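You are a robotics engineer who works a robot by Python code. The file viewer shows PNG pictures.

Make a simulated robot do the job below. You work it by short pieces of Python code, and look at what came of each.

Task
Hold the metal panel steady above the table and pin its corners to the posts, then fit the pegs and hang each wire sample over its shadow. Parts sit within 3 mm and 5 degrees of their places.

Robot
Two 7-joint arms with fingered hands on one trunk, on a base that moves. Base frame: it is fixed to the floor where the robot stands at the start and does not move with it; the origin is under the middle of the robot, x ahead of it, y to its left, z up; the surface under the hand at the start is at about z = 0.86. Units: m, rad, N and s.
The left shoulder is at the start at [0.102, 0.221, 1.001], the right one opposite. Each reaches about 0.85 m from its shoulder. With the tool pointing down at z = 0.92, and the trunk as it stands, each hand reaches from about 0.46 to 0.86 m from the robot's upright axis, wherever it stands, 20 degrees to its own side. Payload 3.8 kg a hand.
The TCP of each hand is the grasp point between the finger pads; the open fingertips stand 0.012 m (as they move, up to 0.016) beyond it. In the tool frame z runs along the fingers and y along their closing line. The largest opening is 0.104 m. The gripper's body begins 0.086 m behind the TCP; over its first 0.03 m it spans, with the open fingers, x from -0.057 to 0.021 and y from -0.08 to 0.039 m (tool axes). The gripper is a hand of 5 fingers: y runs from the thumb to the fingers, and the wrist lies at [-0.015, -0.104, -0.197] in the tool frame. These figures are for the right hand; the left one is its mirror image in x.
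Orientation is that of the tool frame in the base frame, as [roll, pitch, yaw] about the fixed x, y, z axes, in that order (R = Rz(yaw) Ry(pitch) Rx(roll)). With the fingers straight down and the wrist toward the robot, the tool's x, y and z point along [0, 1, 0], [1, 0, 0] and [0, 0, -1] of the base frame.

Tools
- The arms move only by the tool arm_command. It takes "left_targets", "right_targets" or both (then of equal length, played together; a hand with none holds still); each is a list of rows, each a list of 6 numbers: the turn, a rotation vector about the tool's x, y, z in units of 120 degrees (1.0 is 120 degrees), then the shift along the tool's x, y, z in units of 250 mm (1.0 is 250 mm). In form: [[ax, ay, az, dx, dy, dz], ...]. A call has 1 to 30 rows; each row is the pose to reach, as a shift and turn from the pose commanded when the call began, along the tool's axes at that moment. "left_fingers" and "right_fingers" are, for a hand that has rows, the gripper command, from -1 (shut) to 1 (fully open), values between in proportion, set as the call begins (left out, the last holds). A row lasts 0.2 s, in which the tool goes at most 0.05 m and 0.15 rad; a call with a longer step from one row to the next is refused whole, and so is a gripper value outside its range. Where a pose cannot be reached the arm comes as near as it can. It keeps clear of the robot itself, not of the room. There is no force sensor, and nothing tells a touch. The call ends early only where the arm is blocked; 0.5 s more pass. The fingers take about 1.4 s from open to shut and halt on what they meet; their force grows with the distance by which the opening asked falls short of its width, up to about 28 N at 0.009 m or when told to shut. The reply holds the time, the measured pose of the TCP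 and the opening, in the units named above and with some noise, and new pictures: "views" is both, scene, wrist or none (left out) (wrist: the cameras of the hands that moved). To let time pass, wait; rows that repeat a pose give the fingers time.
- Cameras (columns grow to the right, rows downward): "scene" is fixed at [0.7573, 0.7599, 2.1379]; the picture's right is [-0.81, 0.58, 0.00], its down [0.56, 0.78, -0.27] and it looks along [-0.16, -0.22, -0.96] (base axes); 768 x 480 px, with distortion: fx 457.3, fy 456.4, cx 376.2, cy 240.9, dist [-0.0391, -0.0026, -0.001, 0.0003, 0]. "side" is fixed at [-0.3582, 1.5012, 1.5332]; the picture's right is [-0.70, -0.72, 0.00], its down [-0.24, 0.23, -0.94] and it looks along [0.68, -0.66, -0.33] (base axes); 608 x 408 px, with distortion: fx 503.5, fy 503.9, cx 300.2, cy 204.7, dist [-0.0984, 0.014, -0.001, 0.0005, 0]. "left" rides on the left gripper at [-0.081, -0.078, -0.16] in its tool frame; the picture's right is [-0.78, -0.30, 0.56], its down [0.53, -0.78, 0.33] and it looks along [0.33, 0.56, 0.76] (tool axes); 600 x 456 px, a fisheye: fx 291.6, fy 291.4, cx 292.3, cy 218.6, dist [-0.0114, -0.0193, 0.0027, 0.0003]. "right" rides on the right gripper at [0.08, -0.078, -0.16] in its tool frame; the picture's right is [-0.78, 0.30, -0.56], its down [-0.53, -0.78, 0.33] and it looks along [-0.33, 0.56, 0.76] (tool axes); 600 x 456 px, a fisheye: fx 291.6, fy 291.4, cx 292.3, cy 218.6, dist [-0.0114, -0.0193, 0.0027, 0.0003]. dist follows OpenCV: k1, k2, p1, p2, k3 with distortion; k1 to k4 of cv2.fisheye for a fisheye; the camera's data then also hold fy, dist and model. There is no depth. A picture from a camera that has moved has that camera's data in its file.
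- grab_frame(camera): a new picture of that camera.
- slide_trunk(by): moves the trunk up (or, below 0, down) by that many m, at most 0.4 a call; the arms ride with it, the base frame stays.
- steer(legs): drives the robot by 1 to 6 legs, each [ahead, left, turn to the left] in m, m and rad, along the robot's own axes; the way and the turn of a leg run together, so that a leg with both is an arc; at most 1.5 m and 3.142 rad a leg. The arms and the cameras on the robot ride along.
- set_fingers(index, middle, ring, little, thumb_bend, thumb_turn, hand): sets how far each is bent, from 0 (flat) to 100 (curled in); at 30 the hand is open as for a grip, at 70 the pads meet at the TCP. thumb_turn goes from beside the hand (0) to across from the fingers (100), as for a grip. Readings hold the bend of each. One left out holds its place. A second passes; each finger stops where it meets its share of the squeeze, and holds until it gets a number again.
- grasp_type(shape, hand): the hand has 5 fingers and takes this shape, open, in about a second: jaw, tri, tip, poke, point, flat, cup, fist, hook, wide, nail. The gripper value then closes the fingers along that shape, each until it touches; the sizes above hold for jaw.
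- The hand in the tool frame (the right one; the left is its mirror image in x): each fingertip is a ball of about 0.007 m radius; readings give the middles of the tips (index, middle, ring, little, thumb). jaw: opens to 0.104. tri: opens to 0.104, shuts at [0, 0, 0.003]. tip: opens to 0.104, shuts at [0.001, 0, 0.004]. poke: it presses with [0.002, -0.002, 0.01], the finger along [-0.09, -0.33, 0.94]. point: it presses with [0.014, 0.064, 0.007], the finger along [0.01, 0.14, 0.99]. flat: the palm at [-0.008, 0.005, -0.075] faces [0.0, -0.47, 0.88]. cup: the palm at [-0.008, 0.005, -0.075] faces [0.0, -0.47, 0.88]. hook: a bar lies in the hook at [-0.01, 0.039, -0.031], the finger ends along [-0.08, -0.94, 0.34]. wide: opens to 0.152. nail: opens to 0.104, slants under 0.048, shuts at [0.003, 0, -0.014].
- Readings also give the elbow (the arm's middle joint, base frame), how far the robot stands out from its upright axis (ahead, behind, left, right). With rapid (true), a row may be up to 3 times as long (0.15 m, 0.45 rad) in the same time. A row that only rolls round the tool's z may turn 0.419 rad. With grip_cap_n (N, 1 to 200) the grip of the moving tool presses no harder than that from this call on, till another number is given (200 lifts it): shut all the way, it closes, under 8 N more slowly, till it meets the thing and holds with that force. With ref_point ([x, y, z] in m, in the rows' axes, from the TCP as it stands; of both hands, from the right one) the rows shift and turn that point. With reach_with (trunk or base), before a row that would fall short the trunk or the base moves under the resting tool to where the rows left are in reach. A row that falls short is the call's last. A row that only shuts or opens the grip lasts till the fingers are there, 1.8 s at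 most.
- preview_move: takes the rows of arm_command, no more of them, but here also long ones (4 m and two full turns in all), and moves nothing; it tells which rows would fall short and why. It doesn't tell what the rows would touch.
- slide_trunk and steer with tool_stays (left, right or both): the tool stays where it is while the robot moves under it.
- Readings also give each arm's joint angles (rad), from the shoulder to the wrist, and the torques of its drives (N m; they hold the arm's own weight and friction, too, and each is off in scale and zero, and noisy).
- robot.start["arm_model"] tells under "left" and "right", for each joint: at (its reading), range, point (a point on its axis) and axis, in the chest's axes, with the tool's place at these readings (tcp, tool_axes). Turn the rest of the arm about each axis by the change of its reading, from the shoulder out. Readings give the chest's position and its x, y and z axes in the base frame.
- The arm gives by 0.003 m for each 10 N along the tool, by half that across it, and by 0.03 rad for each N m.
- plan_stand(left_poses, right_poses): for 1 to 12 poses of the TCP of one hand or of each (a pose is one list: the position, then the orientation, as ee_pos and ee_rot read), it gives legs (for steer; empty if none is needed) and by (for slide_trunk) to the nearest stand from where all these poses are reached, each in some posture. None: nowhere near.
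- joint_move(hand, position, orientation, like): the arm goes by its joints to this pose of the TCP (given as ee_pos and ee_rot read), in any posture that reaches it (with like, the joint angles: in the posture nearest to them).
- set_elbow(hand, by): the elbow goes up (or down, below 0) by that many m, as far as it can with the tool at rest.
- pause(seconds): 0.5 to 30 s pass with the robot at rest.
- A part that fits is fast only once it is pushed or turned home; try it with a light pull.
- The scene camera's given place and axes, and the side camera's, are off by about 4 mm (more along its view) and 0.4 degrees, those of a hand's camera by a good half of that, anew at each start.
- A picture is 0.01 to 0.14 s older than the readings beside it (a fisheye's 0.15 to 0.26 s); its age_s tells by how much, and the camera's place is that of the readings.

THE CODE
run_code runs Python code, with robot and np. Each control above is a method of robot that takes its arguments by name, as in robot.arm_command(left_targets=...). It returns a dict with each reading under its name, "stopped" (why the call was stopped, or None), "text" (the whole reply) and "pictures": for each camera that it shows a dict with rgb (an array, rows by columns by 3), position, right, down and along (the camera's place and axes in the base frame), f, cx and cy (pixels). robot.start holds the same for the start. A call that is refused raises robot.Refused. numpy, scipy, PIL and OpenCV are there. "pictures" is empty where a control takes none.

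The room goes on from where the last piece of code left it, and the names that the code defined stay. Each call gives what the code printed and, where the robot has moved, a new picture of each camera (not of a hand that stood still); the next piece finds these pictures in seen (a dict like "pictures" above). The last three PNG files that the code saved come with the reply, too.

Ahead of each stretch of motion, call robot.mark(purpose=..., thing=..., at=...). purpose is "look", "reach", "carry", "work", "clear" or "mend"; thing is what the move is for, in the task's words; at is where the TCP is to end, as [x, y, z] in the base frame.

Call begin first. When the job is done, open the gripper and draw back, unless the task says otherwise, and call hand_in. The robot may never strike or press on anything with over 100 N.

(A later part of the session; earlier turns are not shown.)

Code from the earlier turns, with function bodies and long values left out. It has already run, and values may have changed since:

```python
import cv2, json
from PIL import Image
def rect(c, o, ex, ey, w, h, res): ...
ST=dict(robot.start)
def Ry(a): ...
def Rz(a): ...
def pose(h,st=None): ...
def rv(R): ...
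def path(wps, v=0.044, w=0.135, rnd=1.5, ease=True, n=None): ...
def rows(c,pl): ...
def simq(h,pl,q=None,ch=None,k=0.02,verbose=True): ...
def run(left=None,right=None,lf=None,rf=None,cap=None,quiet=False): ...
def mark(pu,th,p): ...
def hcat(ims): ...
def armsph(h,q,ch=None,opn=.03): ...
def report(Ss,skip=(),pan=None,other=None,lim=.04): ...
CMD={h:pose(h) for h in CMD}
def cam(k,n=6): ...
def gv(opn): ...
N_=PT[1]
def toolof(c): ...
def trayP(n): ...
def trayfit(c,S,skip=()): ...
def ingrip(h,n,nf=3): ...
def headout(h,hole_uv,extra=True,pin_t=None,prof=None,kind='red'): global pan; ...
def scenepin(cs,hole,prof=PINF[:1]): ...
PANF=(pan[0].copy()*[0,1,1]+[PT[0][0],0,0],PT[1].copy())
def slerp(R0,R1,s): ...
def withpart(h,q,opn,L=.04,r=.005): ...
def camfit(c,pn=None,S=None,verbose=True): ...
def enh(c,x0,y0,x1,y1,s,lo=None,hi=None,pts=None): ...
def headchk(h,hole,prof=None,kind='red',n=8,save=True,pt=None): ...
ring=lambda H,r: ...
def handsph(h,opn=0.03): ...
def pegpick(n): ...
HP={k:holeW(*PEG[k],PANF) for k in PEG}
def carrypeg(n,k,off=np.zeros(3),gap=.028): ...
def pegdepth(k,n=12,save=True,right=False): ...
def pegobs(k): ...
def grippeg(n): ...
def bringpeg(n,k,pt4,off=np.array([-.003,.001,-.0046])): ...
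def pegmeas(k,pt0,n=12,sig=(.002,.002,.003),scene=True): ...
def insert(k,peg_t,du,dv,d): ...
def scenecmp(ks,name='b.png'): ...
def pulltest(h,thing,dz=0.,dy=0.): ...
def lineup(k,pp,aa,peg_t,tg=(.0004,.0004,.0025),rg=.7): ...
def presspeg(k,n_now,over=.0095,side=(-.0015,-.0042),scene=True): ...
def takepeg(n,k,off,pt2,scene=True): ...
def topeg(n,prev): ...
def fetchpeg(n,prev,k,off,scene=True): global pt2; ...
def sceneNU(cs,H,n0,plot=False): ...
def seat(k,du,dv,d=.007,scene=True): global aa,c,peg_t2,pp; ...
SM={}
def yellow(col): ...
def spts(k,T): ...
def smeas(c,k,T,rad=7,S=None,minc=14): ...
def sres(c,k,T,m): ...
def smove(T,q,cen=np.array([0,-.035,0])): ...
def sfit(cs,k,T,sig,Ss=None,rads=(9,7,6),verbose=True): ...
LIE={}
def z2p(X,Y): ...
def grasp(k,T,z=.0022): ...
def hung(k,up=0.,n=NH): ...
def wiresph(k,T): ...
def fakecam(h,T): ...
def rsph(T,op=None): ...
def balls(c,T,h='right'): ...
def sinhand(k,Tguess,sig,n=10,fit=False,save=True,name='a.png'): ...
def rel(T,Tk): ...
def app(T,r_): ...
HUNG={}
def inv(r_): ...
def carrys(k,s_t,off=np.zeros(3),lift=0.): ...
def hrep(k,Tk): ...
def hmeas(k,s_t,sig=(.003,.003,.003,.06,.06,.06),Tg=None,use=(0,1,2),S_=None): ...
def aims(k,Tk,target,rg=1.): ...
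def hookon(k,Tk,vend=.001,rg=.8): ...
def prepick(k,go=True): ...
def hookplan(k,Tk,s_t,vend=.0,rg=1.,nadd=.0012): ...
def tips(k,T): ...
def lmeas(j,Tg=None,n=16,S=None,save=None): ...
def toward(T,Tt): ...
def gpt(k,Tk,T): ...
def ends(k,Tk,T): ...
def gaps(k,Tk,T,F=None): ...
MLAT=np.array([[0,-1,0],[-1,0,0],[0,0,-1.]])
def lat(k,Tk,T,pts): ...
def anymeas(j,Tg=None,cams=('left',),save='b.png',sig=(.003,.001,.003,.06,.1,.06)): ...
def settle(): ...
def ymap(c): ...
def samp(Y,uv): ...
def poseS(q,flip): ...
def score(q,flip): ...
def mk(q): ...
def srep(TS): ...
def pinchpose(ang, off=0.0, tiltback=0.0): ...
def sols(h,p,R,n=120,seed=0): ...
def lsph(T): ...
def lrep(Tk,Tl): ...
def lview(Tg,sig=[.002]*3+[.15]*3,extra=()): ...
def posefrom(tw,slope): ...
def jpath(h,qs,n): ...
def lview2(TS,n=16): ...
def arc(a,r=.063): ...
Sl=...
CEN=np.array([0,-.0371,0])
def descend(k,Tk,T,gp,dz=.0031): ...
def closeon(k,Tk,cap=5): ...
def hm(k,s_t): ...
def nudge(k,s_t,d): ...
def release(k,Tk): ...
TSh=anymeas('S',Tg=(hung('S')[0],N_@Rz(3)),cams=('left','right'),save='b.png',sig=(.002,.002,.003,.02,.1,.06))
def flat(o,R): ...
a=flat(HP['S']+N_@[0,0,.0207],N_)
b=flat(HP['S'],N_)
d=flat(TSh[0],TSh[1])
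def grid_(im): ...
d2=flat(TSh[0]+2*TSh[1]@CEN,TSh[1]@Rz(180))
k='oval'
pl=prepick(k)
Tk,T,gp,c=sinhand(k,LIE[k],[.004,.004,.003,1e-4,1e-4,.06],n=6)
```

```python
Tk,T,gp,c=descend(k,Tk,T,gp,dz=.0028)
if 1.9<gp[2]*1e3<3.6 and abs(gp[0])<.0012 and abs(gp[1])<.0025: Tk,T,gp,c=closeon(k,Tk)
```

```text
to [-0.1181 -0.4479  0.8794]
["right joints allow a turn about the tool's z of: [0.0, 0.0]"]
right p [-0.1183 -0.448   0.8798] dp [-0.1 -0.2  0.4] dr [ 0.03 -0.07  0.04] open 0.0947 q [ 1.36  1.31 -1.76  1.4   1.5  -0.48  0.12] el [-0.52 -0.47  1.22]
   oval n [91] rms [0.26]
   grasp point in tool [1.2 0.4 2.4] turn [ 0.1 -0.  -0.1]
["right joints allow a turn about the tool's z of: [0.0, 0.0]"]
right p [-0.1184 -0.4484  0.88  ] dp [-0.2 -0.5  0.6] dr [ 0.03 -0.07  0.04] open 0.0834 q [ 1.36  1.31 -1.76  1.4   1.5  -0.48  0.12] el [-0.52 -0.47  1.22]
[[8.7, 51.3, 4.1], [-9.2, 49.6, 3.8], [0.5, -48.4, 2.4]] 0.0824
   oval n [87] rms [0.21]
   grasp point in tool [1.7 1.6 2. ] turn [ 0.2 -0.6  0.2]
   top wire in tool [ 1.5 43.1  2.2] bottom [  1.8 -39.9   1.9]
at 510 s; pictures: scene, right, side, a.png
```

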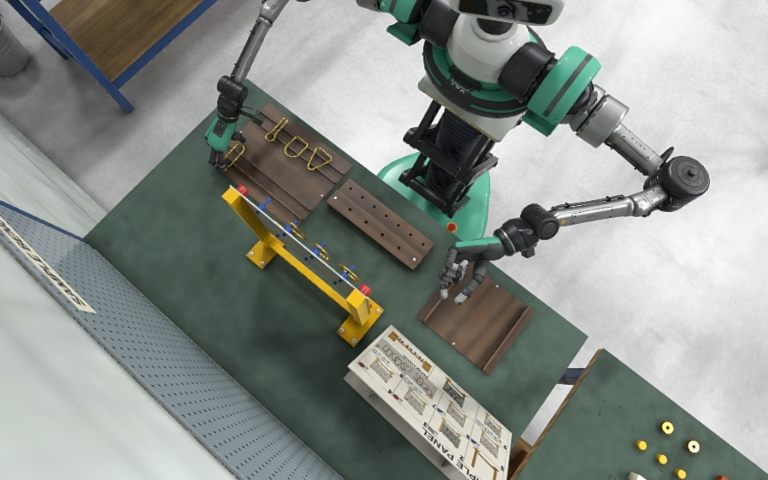

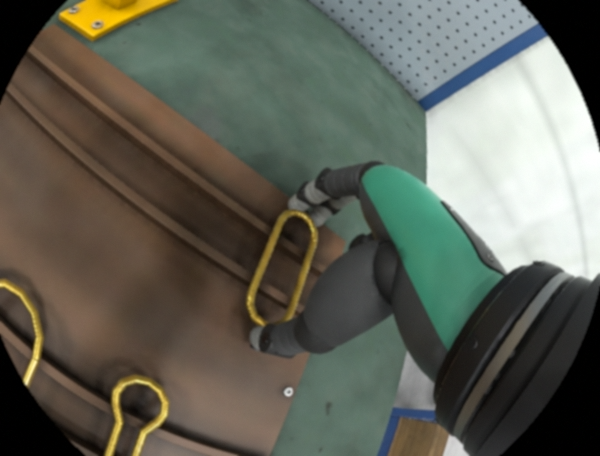

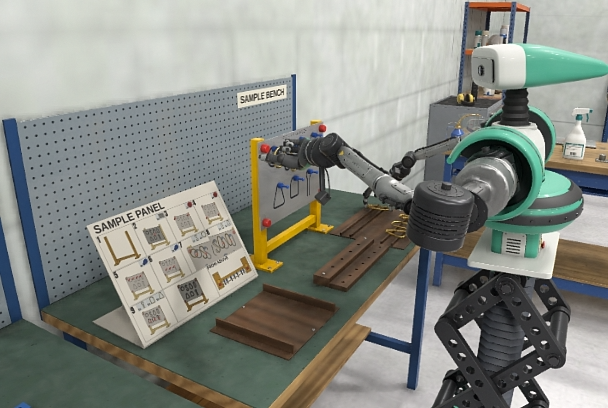

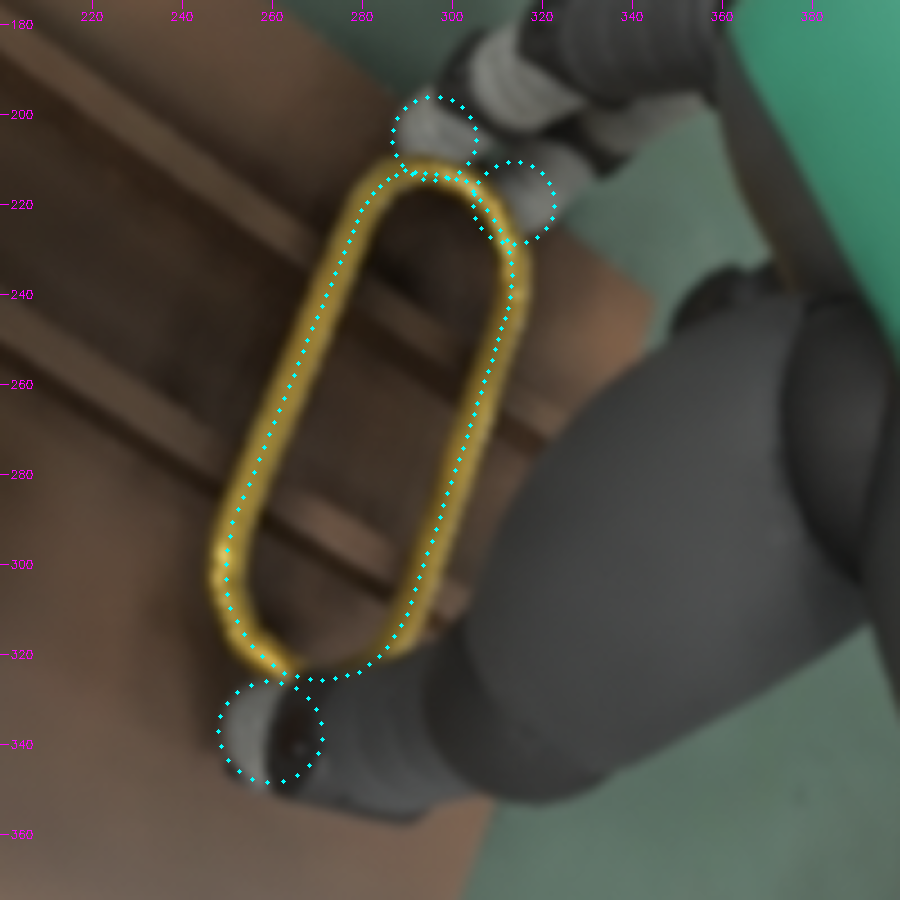

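```python
s_t=rel(T,Tk); pl=carrys(k,s_t,lift=.025,off=N_@[0,-.002,.002])
r=robot.preview_move(right_targets=rows(CMD['right'],pl)); print(r['text'][:600])
```

```text
17 rows, margin 0.26 err 0.0000 j6 max -0.36
clear: {'peg_ovalk': (14, 13)}
every row is in reach
right fingertips at the last pose, as now bent (base frame): [[0.729, 0.344, 1.227], [0.734, 0.327, 1.226], [0.678, 0.294, 1.169], [0.675, 0.281, 1.168], [0.731, 0.335, 1.127]]
at 510 s; pictures: scene, side
```

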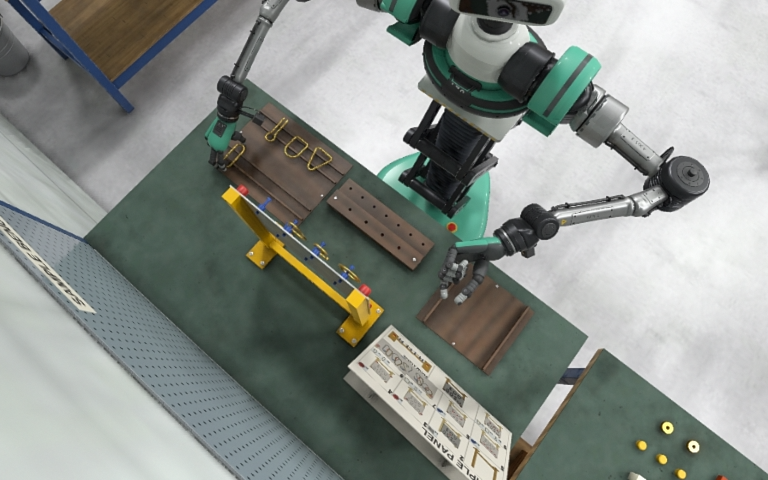

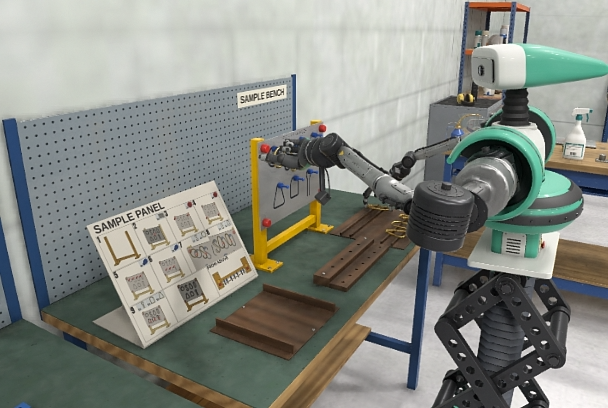

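```python
mark('carry','wire sample (oval link)',app(hung(k),inv(s_t))[0])
run(right=pl); settle()
Tk,T,s_t=hm(k,s_t)
def pegoff(k):
    # where the peg's knob is seen, relative to my hole position
    c=camfit(cam('right',6),verbose=False); a=rect(c,HP[k]+N_@[-.012,.012,.034],N_[:,0],-N_[:,1],.024,.024,.00005)
    cv2.circle(a,(240,240),90,(255,255,0),1); return a
Image.fromarray(pegoff(k)).save('b.png')
pl=hookplan(k,Tk,s_t,vend=0,nadd=0)
```

```text
["right joints allow a turn about the tool's z of: [2.967, -2.094]"]
right p [-0.0569 -0.121   1.1779] dp [-1.9 -1.   1.6] dr [ 0.07  0.21 -0.01] open 0.0839 q [ 1.31  0.87 -1.73  1.89 -1.1  -1.39  2.11] el [-0.42 -0.4   1.18]
  cam: pan 140 1.14 frame 0 0.00 [ 0.5 -3.   2.3  0.2 -0.3 -0.6]
   oval n [89] rms [0.37]
   top off (u,v,n) [-1.2  8.8 50.8] turn (u,v,n) [-0.8  1.7 -0.5]
   oval n [88, 82] rms [0.41, 0.24]
   top off (u,v,n) [-0.4 10.  48.9] turn (u,v,n) [ 1.1 -0.1  0.5]
   in hand [ 0.8 40.4  2.9] [-1.1 -0.7 -0.4]
5 rows, margin 0.64 err 0.0000 q end [ 1.2   0.82 -1.59  1.77 -1.14 -1.29  2.14]
clear: {'peg_ovalk': (-3, 4), 'peg_oval': (3, 4), 'panel': (15, 4), 'peg_cot': (20, 4), 'peg_cotk': (22, 4), 'pinTR': (24, 3), 'postR': (28, 3)}
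  tip 0 [-7.9 10.9 19.7]
  tip 1 [ 8.9  9.5 19.2]
  tip 4 [  1.2 -89.4  23.3]
at 515 s; pictures: scene, right, side, a.png, b.png
```

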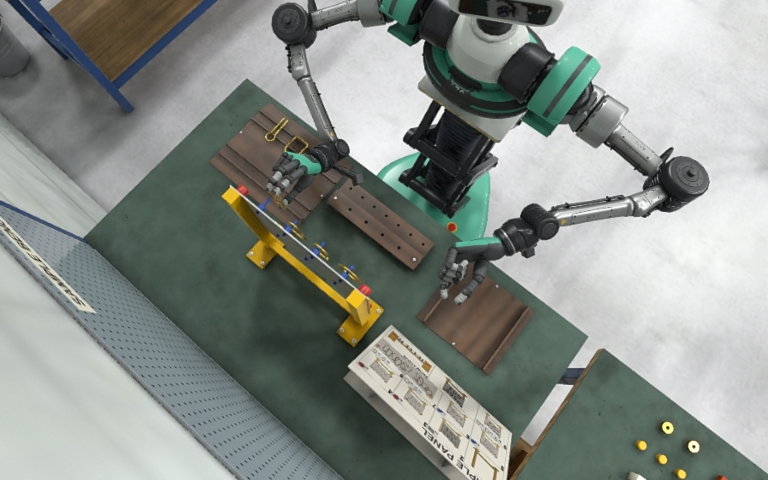

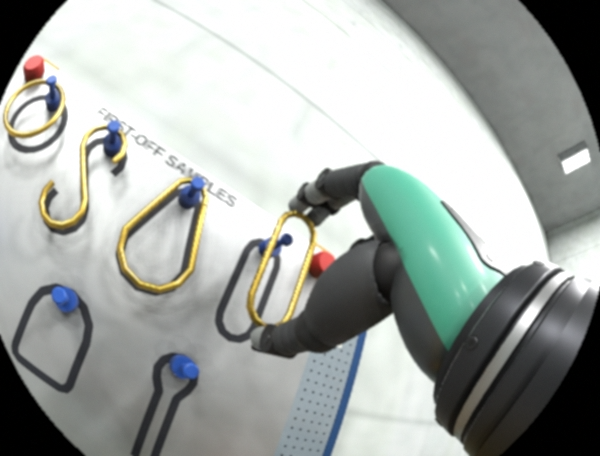

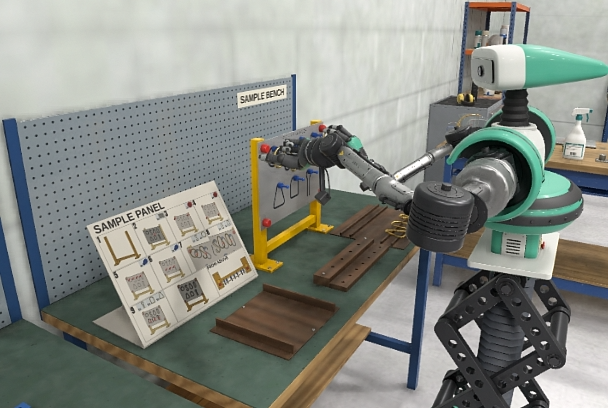

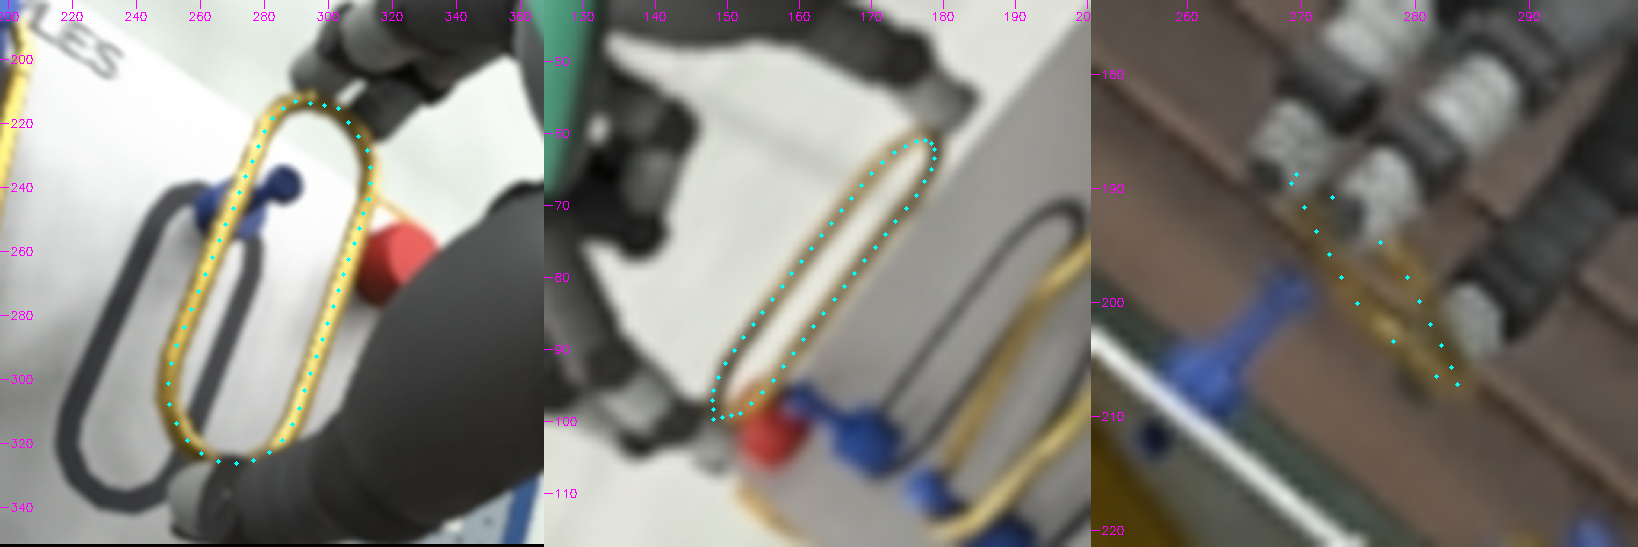

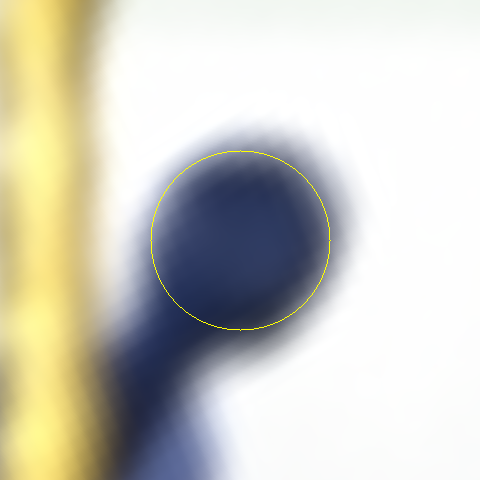

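```python
def hookgo(k,Tk,s_t,vend=-.0003,nadd=.0003):
    lag=pose('right')[0]-CMD['right'][0]-np.array([-.0003,0,.0004])
    pl=hookplan(k,(Tk[0]-.75*lag,Tk[1]),s_t,vend=vend,nadd=nadd)
    run(right=pl); settle()
    Tk,T,s_t=hm(k,s_t); tips(k,T); return Tk,T,s_t
Tk,T,s_t=hookgo(k,Tk,s_t)
```

```text
5 rows, margin 0.64 err 0.0000 q end [ 1.2   0.82 -1.59  1.77 -1.14 -1.29  2.14]
clear: {'peg_ovalk': (-3, 4), 'peg_oval': (5, 4), 'panel': (16, 4), 'peg_cot': (22, 4), 'peg_cotk': (23, 4), 'pinTR': (24, 3), 'postR': (29, 3)}
  tip 0 [-7.1 11.3 21. ]
  tip 1 [ 9.7  9.9 20.6]
  tip 4 [  2.  -89.   24.6]
["right joints allow a turn about the tool's z of: [2.967, -2.094]"]
right p [-0.0293 -0.1211  1.1681] dp [ 0.  -0.2  1.3] dr [0.04 0.13 0.  ] open 0.0833 q [ 1.32  0.82 -1.73  1.78 -1.07 -1.36  2.16] el [-0.41 -0.39  1.18]
  cam: pan 125 1.32 frame 0 0.00 [-0.9 -1.9  1.  -1.4  0.4  1.3]
   oval n [84] rms [0.29]
   top off (u,v,n) [-1.  -0.4 24.3] turn (u,v,n) [-1.3  2.5 -1.7]
   oval n [83, 82] rms [0.36, 0.23]
   top off (u,v,n) [-0.1  0.7 22.1] turn (u,v,n) [ 0.2  0.1 -0.8]
   in hand [ 0.9 40.3  2.6] [-1.3 -0.5  0.4]
  tip 0 [-7.8 11.7 20.5] gap to collar 3.4
  tip 1 [10.5 10.2 20.4] gap to collar 3.7
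  tip 4 [  0.2 -88.6  22.9] gap to collar 74.3
at 517 s; pictures: scene, right, side, a.png
```

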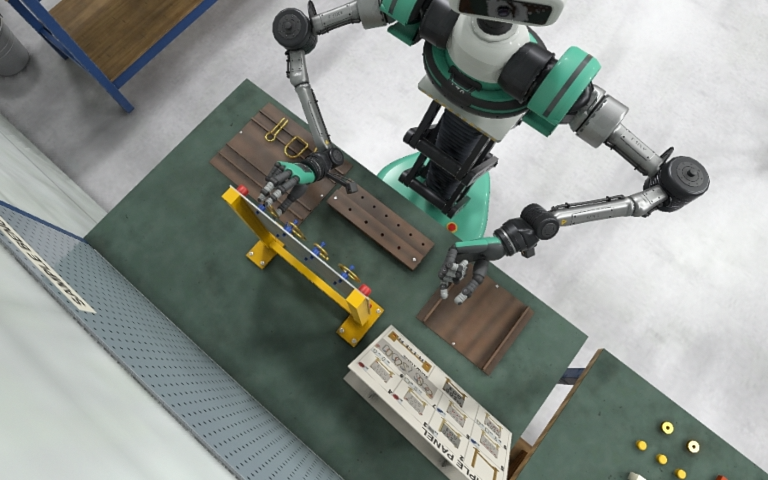

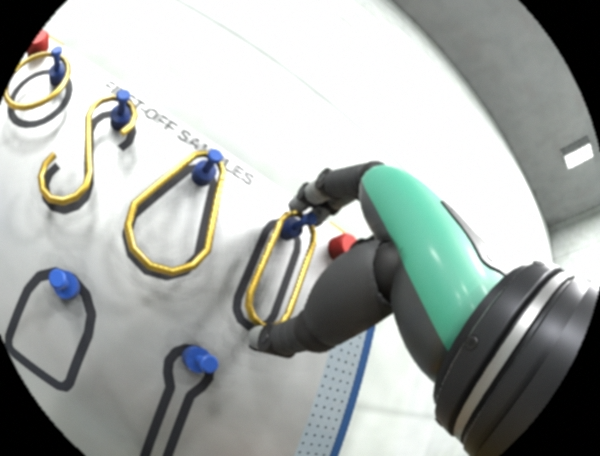

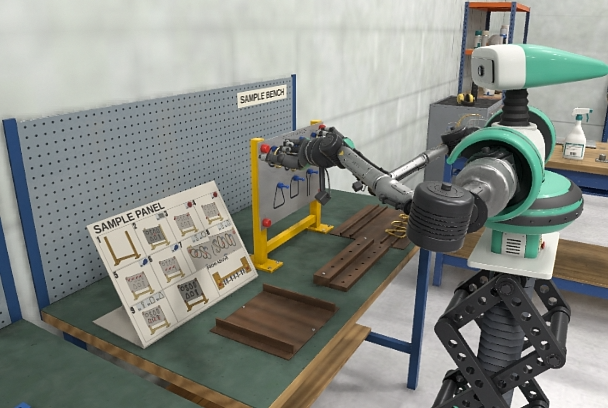

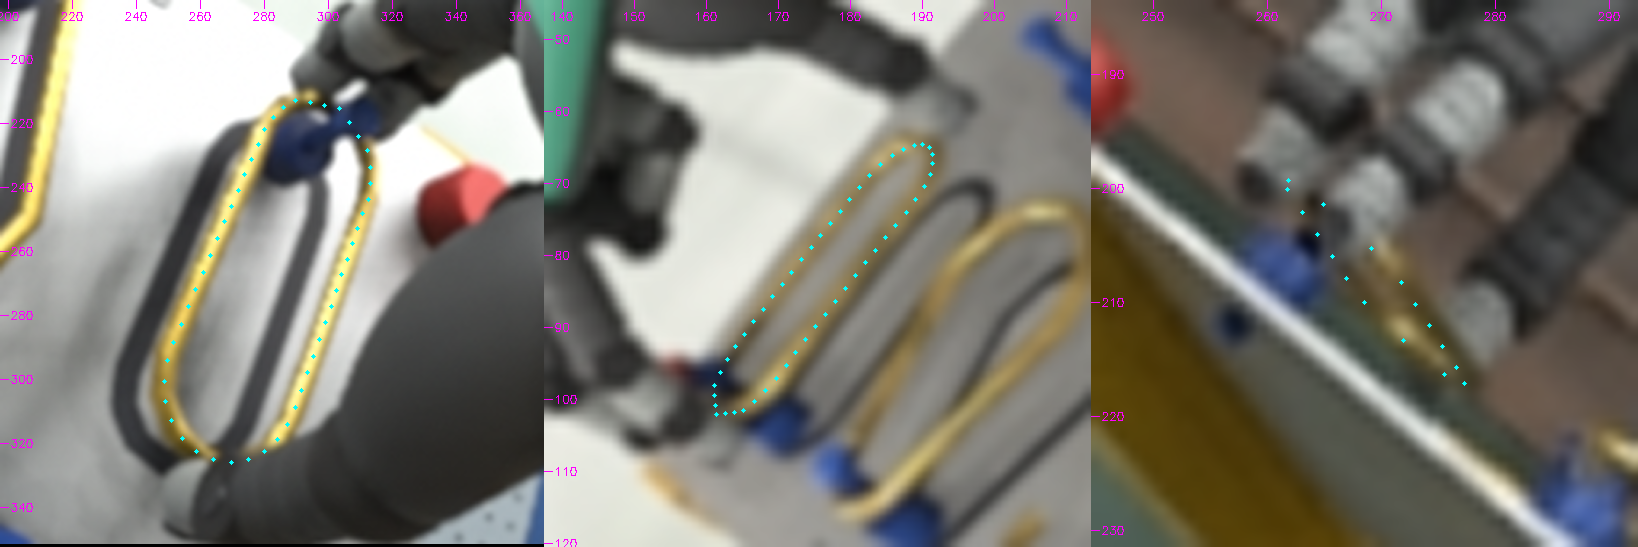

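```python
Tk,T,s_t=nudge(k,s_t,[.2,-1.2,-.7])
def okhang(k,Tk):
    e=N_.T@(Tk[0]-HP[k])*1e3; a=np.degrees(N_.T@rv(Tk[1]@N_.T))
    return abs(e[0])<.9 and e[1]<.3 and 20<e[2]<22.5 and abs(a[1])<2
if okhang(k,Tk): Tk,T=release(k,Tk)
```

```text
["right joints allow a turn about the tool's z of: [2.967, -2.094]"]
  cam: pan 125 1.23 frame 0 0.00 [ 0.3 -1.7  1.1  0.1 -0.2  1.7]
   oval n [83] rms [0.3]
   top off (u,v,n) [-0.6 -1.5 24.2] turn (u,v,n) [-0.7  2.5 -0.7]
   oval n [82, 81] rms [0.38, 0.16]
   top off (u,v,n) [ 0.4 -0.3 21.6] turn (u,v,n) [ 0.5 -0.1  0. ]
   in hand [ 0.9 40.6  2.6] [-1.4 -0.8 -0.4]
  tip 0 [-7.3 10.4 20. ] gap to collar 2.3
  tip 1 [10.4 10.3 20. ] gap to collar 3.4
  tip 4 [  1.9 -89.4  23.3] gap to collar 75.2
["right joints allow a turn about the tool's z of: [2.967, -2.094]"]
  cam: pan 121 1.26 frame 0 0.00 [ 0.7 -1.2  2.9 -0.2  1.1  1. ]
   oval n [89] rms [0.39]
   top off (u,v,n) [ 0.1 -0.8 22.5] turn (u,v,n) [ 0.3 -3.2 -0.2]
   oval n [89, 91] rms [0.39, 0.25]
   top off (u,v,n) [ 0.4 -0.4 21.5] turn (u,v,n) [ 0.8 -4.6  0.2]
   tip-wire gaps [1.5, 4.0, 10.6]
at 520 s; pictures: scene, right, side, a.png
```

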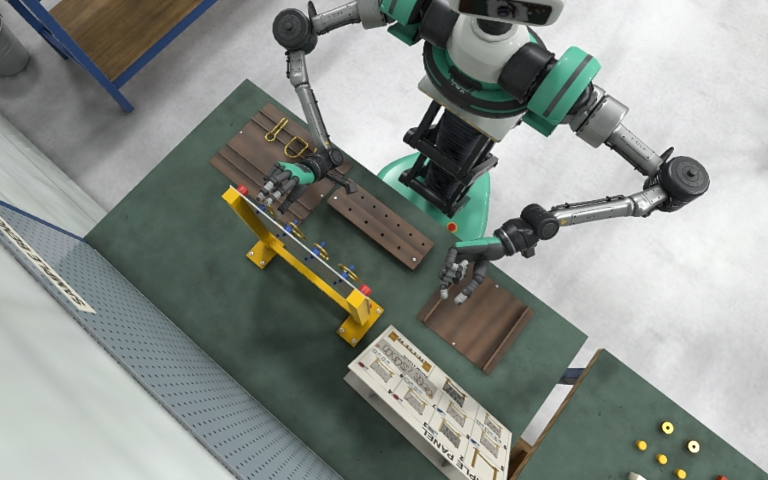

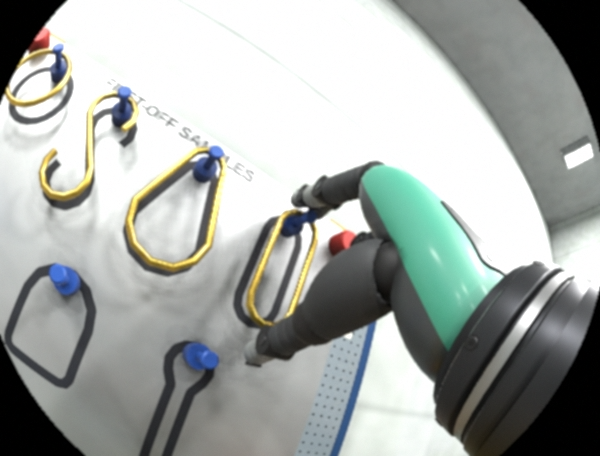

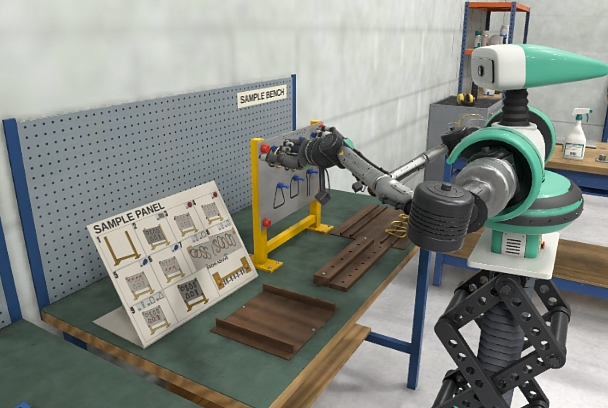

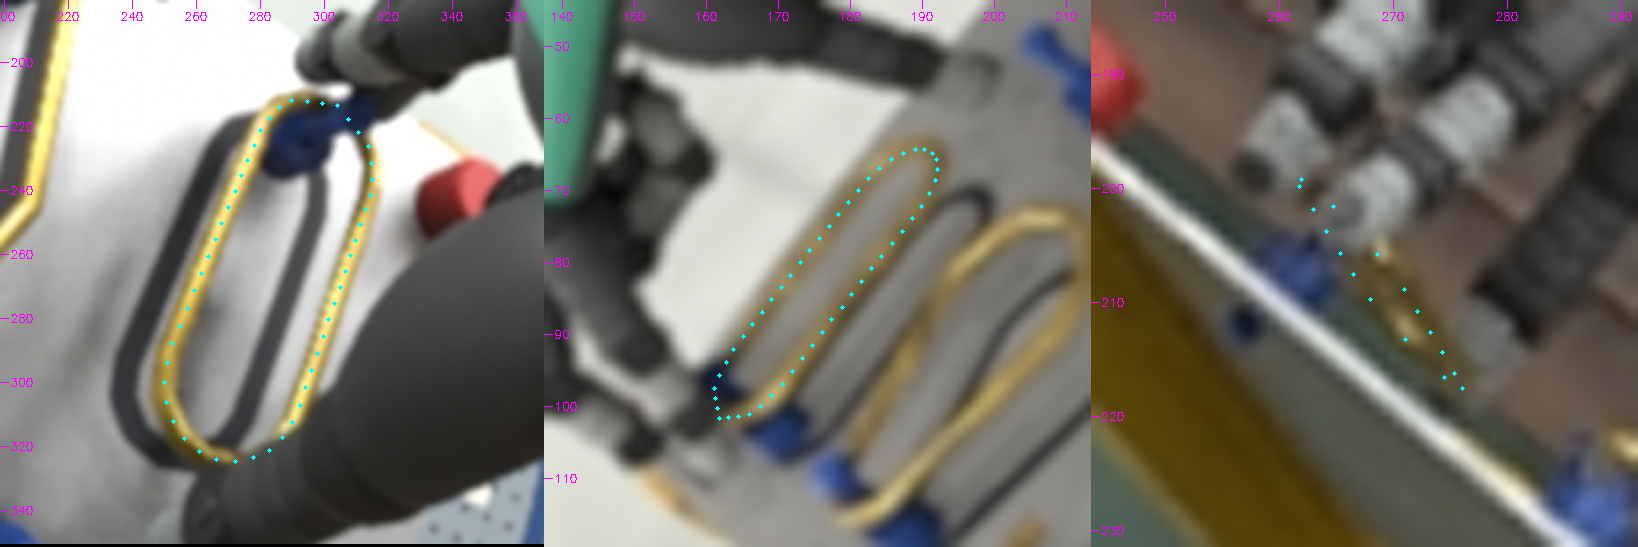

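```python
def squareprep(k,Tk,T,vc,half,opn,tw=1.):
    p,R=CMD['right']; off=p-T[0]; Rq=N_@Ry(tw)@MLAT
    b=p+N_[:,2]*.03; n0=(N_.T@(Tk[0]-HP[k]))[2]
    pre=HP[k]+N_@[.0003,vc,n0+.027]+off
    pl1=path([(p,R),(b,R,.016)],rnd=1); pl2=path([(b,R),(pre+N_[:,2]*.006,Rq),(pre,Rq,.01)],rnd=1.2)
    o=simq('right',pl1+pl2,verbose=False); print(len(o),'margin %.2f'%o[:,12].min(),np.round(o[-1,:7],2))
    report([armsph('right',q[:7],opn=opn if i>4 else .09) for i,q in enumerate(o[len(pl1):])],pan=PANF,other=np.vstack([Sl,wiresph(k,Tk)]+[wiresph(j,HUNG[j]) for j in HUNG]),lim=.03)
    return pl1,pl2
pl1,pl2=squareprep(k,Tk,T,-.021,.015,.016)
mark('mend','wire sample (oval link)',pl2[-1][0]-N_[:,2]*.014)
run(right=pl1,quiet=True); run(right=pl2,rf=gv(.016)); settle()
Tk,T,s_=hmeas(k,None,Tg=Tk); print(np.round(np.array(ST['right_fingertips'])[[0,1,4]]*1e3,1).tolist())
LO=[(-15,-30),(-15,-12),(15,-21)]; lat(k,Tk,T,LO)
```

```text
17 margin 0.46 [ 1.68  1.18 -1.77  2.03 -0.66 -0.25  0.62]
clear: {'peg_ovalk': (12, 13), 'arm': (16, 13), 'peg_oval': (30, 13)}
["right joints allow a turn about the tool's z of: [2.793, -2.094]"]
["right joints allow a turn about the tool's z of: [4.538, -0.524]"]
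right p [-0.054  -0.1204  1.1863] dp [-1.3 -0.3 -0.3] dr [ 0.   -0.01  0.  ] open 0.0153 q [ 1.92  1.14 -2.05  2.04 -0.83 -0.31  0.87] el [-0.48 -0.45  1.28]
  cam: pan 176 0.27 frame 105 0.72 [ 1.5  1.6  1.3  0.8 -1.3  0.3]
   oval n [82] rms [0.19]
   top off (u,v,n) [-0.2 -0.4 21.2] turn (u,v,n) [ 1.4 -2.5 -0.6]
   oval n [81, 88] rms [0.21, 0.25]
   top off (u,v,n) [-0.1 -0.6 21.8] turn (u,v,n) [ 0.6 -3.8 -0.1]
[[9.1, 14.3, 4.2], [-9.2, 15.0, 4.1], [-0.3, -16.0, 2.9]]
   wire pts in tool [[10.2, 15.8, 29.4], [-7.8, 15.8, 29.2], [1.2, -14.1, 26.8]]
at 525 s; pictures: scene, right, side, a.png
```

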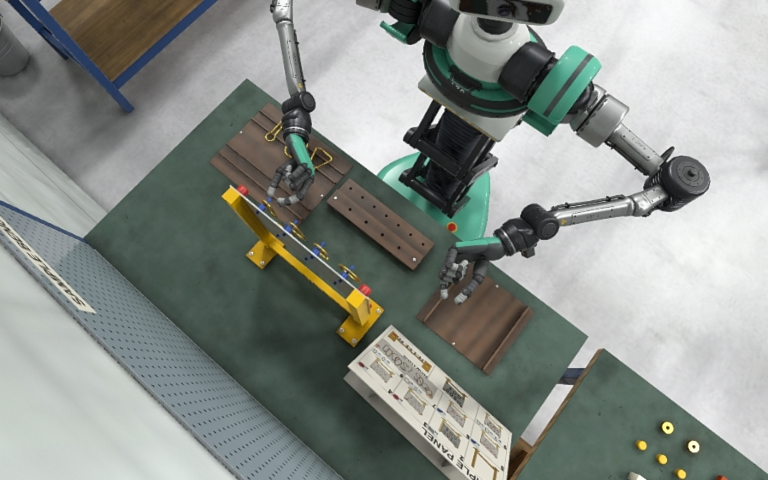

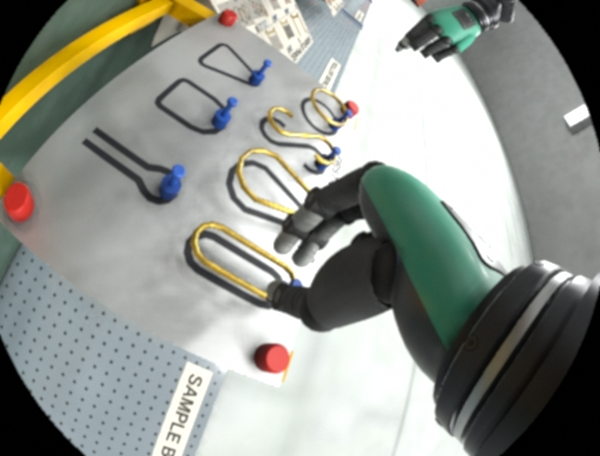

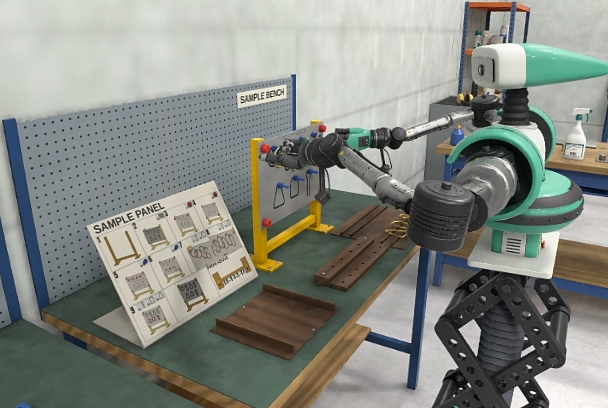

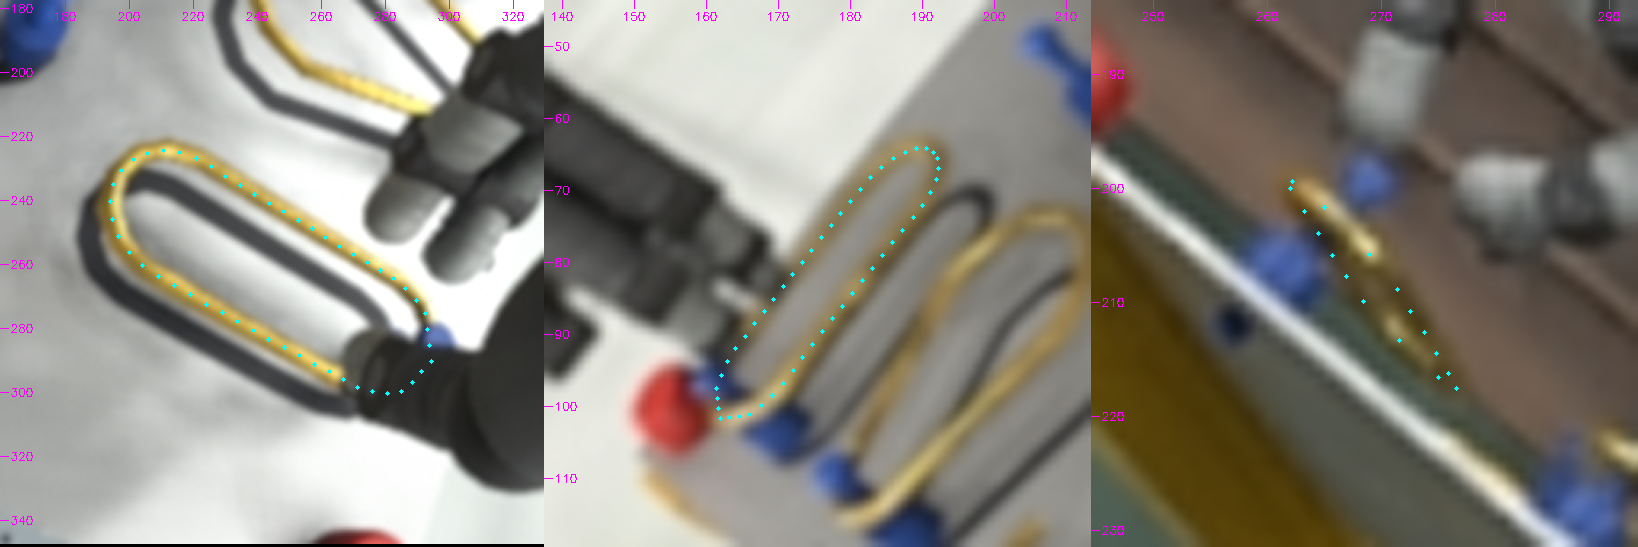

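```python
import inspect
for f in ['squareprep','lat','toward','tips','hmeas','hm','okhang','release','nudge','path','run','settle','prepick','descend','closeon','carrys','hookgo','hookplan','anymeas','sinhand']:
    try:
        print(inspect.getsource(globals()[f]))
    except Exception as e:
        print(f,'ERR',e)
print(k, LO)
```

```text
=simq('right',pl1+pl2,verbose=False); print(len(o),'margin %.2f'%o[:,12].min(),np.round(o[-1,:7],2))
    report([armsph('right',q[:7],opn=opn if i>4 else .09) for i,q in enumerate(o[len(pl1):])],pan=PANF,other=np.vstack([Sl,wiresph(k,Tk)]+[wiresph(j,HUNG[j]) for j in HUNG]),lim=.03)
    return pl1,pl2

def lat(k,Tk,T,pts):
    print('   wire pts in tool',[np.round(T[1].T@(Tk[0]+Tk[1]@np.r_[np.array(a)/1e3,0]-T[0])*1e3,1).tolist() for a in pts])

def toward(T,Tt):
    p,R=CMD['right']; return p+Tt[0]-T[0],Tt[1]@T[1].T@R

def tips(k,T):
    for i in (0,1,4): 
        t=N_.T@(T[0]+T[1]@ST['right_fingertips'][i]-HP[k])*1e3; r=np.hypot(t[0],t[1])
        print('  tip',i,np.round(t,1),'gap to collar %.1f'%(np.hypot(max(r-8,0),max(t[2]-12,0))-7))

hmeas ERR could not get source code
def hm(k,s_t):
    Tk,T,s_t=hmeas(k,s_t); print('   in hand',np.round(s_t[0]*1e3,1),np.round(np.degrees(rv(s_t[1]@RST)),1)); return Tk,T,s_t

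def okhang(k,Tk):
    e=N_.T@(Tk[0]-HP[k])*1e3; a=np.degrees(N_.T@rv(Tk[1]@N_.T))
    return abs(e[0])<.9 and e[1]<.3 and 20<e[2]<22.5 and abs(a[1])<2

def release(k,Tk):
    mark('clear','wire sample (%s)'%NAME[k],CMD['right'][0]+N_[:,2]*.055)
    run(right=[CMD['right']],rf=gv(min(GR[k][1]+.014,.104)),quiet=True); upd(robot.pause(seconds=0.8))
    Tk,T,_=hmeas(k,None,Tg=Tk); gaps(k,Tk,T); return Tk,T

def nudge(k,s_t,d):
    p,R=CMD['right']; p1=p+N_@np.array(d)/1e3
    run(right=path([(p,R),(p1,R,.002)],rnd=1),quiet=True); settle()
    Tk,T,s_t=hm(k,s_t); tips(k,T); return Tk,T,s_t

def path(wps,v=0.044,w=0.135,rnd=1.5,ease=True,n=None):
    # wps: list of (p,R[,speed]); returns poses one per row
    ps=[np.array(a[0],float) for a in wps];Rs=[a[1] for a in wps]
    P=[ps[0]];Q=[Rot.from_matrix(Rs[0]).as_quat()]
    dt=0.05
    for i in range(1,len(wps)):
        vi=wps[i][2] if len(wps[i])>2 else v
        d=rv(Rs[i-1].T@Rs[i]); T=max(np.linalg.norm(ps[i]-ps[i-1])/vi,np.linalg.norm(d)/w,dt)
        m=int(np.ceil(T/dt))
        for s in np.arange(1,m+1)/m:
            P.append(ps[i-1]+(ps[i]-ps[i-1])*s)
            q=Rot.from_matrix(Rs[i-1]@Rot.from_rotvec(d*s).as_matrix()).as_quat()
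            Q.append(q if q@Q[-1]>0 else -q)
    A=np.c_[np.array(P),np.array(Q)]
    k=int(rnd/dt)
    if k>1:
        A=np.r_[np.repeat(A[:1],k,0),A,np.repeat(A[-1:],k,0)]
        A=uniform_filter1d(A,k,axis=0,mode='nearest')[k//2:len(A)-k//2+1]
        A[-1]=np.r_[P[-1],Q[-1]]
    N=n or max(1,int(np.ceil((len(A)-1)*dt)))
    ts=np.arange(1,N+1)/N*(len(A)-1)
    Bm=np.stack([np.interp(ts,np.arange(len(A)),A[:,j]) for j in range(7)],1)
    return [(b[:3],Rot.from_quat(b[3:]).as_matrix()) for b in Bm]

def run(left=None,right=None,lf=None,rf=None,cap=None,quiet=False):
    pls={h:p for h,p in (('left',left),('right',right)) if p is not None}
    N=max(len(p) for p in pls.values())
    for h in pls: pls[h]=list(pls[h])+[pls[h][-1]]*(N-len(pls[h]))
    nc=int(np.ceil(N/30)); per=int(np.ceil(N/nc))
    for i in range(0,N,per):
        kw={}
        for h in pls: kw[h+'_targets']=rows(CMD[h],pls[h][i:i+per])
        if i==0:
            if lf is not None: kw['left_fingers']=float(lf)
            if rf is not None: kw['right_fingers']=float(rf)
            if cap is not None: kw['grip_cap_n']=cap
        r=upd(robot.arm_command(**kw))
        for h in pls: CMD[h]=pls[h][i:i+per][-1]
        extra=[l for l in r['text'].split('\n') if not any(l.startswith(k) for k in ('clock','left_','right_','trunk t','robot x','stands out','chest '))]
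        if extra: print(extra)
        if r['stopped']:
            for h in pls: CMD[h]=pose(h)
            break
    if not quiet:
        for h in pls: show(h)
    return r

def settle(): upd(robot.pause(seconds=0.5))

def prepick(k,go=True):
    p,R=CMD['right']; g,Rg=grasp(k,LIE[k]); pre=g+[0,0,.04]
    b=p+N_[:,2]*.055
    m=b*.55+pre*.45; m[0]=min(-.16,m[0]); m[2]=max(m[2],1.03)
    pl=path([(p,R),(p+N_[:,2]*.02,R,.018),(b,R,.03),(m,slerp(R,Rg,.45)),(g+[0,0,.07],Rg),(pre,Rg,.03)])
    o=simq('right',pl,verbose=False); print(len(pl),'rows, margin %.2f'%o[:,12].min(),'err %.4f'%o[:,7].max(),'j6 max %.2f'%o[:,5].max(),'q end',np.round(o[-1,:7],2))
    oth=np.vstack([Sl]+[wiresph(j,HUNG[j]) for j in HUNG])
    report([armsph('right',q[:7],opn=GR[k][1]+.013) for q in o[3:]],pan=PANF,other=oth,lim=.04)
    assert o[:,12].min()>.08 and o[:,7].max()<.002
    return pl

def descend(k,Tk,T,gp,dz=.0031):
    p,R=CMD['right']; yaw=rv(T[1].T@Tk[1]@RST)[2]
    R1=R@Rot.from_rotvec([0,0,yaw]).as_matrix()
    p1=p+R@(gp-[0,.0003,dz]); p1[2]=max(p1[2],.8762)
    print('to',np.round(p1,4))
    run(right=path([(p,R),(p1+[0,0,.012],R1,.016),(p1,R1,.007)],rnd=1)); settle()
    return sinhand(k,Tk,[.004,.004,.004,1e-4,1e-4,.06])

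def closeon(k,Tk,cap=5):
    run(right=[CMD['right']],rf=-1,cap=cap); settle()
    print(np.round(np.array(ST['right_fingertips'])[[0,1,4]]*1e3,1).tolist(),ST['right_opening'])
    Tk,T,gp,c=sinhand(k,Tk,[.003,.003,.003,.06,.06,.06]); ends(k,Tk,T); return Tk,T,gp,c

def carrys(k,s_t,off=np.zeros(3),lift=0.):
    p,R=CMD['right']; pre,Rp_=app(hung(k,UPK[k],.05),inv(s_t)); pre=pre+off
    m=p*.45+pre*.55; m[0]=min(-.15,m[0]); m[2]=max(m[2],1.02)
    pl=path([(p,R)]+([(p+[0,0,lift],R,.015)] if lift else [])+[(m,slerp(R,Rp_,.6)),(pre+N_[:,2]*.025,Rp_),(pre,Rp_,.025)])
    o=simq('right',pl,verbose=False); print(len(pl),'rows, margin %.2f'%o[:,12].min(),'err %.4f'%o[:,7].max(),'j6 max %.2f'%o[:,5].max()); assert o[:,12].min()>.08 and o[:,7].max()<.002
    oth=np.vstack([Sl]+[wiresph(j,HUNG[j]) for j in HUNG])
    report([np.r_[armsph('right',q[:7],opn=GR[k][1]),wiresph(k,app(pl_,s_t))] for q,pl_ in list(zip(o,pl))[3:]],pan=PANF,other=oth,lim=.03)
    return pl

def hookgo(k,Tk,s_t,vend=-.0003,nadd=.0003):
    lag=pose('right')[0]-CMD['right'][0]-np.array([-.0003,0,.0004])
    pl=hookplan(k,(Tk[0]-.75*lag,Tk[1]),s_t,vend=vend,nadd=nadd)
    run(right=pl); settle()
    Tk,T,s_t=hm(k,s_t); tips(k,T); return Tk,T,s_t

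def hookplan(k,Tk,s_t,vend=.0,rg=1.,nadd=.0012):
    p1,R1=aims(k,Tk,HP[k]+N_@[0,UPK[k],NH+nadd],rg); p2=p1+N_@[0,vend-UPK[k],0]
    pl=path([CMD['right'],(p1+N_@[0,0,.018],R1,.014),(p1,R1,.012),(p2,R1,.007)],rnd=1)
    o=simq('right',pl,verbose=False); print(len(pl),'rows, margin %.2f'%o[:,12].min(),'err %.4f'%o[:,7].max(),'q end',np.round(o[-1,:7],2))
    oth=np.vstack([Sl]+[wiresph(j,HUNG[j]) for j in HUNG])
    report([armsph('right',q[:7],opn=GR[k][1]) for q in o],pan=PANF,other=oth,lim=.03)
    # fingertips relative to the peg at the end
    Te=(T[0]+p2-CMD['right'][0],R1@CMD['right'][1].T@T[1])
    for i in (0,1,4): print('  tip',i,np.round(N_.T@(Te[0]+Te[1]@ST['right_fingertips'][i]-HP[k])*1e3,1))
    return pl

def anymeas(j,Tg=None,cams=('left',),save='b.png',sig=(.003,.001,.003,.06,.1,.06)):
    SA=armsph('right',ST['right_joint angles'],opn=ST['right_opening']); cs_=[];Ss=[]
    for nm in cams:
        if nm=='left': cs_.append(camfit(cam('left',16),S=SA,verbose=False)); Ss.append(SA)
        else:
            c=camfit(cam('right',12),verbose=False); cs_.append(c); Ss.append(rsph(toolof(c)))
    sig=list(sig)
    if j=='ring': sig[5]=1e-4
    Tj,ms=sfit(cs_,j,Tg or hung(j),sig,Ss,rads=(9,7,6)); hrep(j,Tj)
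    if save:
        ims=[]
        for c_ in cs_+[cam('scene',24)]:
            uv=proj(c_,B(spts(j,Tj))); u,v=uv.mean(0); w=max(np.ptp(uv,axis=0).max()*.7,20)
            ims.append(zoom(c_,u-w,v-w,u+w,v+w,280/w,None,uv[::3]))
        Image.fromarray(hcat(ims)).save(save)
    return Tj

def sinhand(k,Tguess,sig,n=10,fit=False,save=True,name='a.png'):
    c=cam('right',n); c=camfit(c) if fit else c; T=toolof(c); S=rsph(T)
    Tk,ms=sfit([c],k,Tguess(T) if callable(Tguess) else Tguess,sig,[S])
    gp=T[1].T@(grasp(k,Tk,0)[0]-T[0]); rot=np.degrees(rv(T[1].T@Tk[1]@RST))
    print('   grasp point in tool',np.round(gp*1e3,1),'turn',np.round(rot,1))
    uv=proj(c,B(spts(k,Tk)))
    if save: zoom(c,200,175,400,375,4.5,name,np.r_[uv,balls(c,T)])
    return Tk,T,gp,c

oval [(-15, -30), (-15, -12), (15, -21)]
at 525 s; pictures: none, as the robot has not moved
```

```python
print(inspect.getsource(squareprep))
Tk,T,_=hmeas(k,None,Tg=Tk)
lat(k,Tk,T,LO)
print(np.round(np.array(ST['right_fingertips'])[[0,1,4]]*1e3,1))
print('tool axes in N', np.round(N_.T@T[1],3))
for i in (0,1,4):
    print(i,np.round(N_.T@(T[0]+T[1]@ST['right_fingertips'][i]-HP[k])*1e3,1))
print(np.round(np.array(SM[k]['pts'] if isinstance(SM[k],dict) else SM[k])[::6]*1e3,1).tolist() if True else '')
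```

```text
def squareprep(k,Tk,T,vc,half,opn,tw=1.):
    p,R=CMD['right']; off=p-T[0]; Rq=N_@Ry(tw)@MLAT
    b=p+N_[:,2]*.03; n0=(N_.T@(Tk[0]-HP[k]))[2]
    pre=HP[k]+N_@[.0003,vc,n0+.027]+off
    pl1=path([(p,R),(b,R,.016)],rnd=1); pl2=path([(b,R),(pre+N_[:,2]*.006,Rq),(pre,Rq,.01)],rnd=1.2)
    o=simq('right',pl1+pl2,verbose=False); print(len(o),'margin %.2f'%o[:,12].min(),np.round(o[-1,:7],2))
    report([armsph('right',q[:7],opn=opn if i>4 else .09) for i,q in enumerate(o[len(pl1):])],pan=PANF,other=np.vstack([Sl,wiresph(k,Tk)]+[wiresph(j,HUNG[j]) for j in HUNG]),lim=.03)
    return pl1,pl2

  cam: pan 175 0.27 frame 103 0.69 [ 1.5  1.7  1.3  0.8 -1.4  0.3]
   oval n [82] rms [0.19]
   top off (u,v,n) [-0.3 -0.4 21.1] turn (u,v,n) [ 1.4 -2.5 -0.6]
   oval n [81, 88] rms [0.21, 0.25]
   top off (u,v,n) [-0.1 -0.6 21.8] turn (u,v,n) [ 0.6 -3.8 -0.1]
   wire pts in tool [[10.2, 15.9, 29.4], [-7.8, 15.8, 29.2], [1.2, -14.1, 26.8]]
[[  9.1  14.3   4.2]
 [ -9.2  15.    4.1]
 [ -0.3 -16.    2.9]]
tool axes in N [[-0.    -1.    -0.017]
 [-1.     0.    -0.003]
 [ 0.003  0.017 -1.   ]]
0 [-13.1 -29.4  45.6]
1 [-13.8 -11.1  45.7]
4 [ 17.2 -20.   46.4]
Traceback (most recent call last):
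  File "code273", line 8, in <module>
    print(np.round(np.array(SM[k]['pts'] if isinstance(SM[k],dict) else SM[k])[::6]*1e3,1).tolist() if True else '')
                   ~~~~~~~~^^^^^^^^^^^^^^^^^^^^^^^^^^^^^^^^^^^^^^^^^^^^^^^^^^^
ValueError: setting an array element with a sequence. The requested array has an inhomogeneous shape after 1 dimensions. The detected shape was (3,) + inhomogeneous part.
at 525 s; pictures: a.png
```

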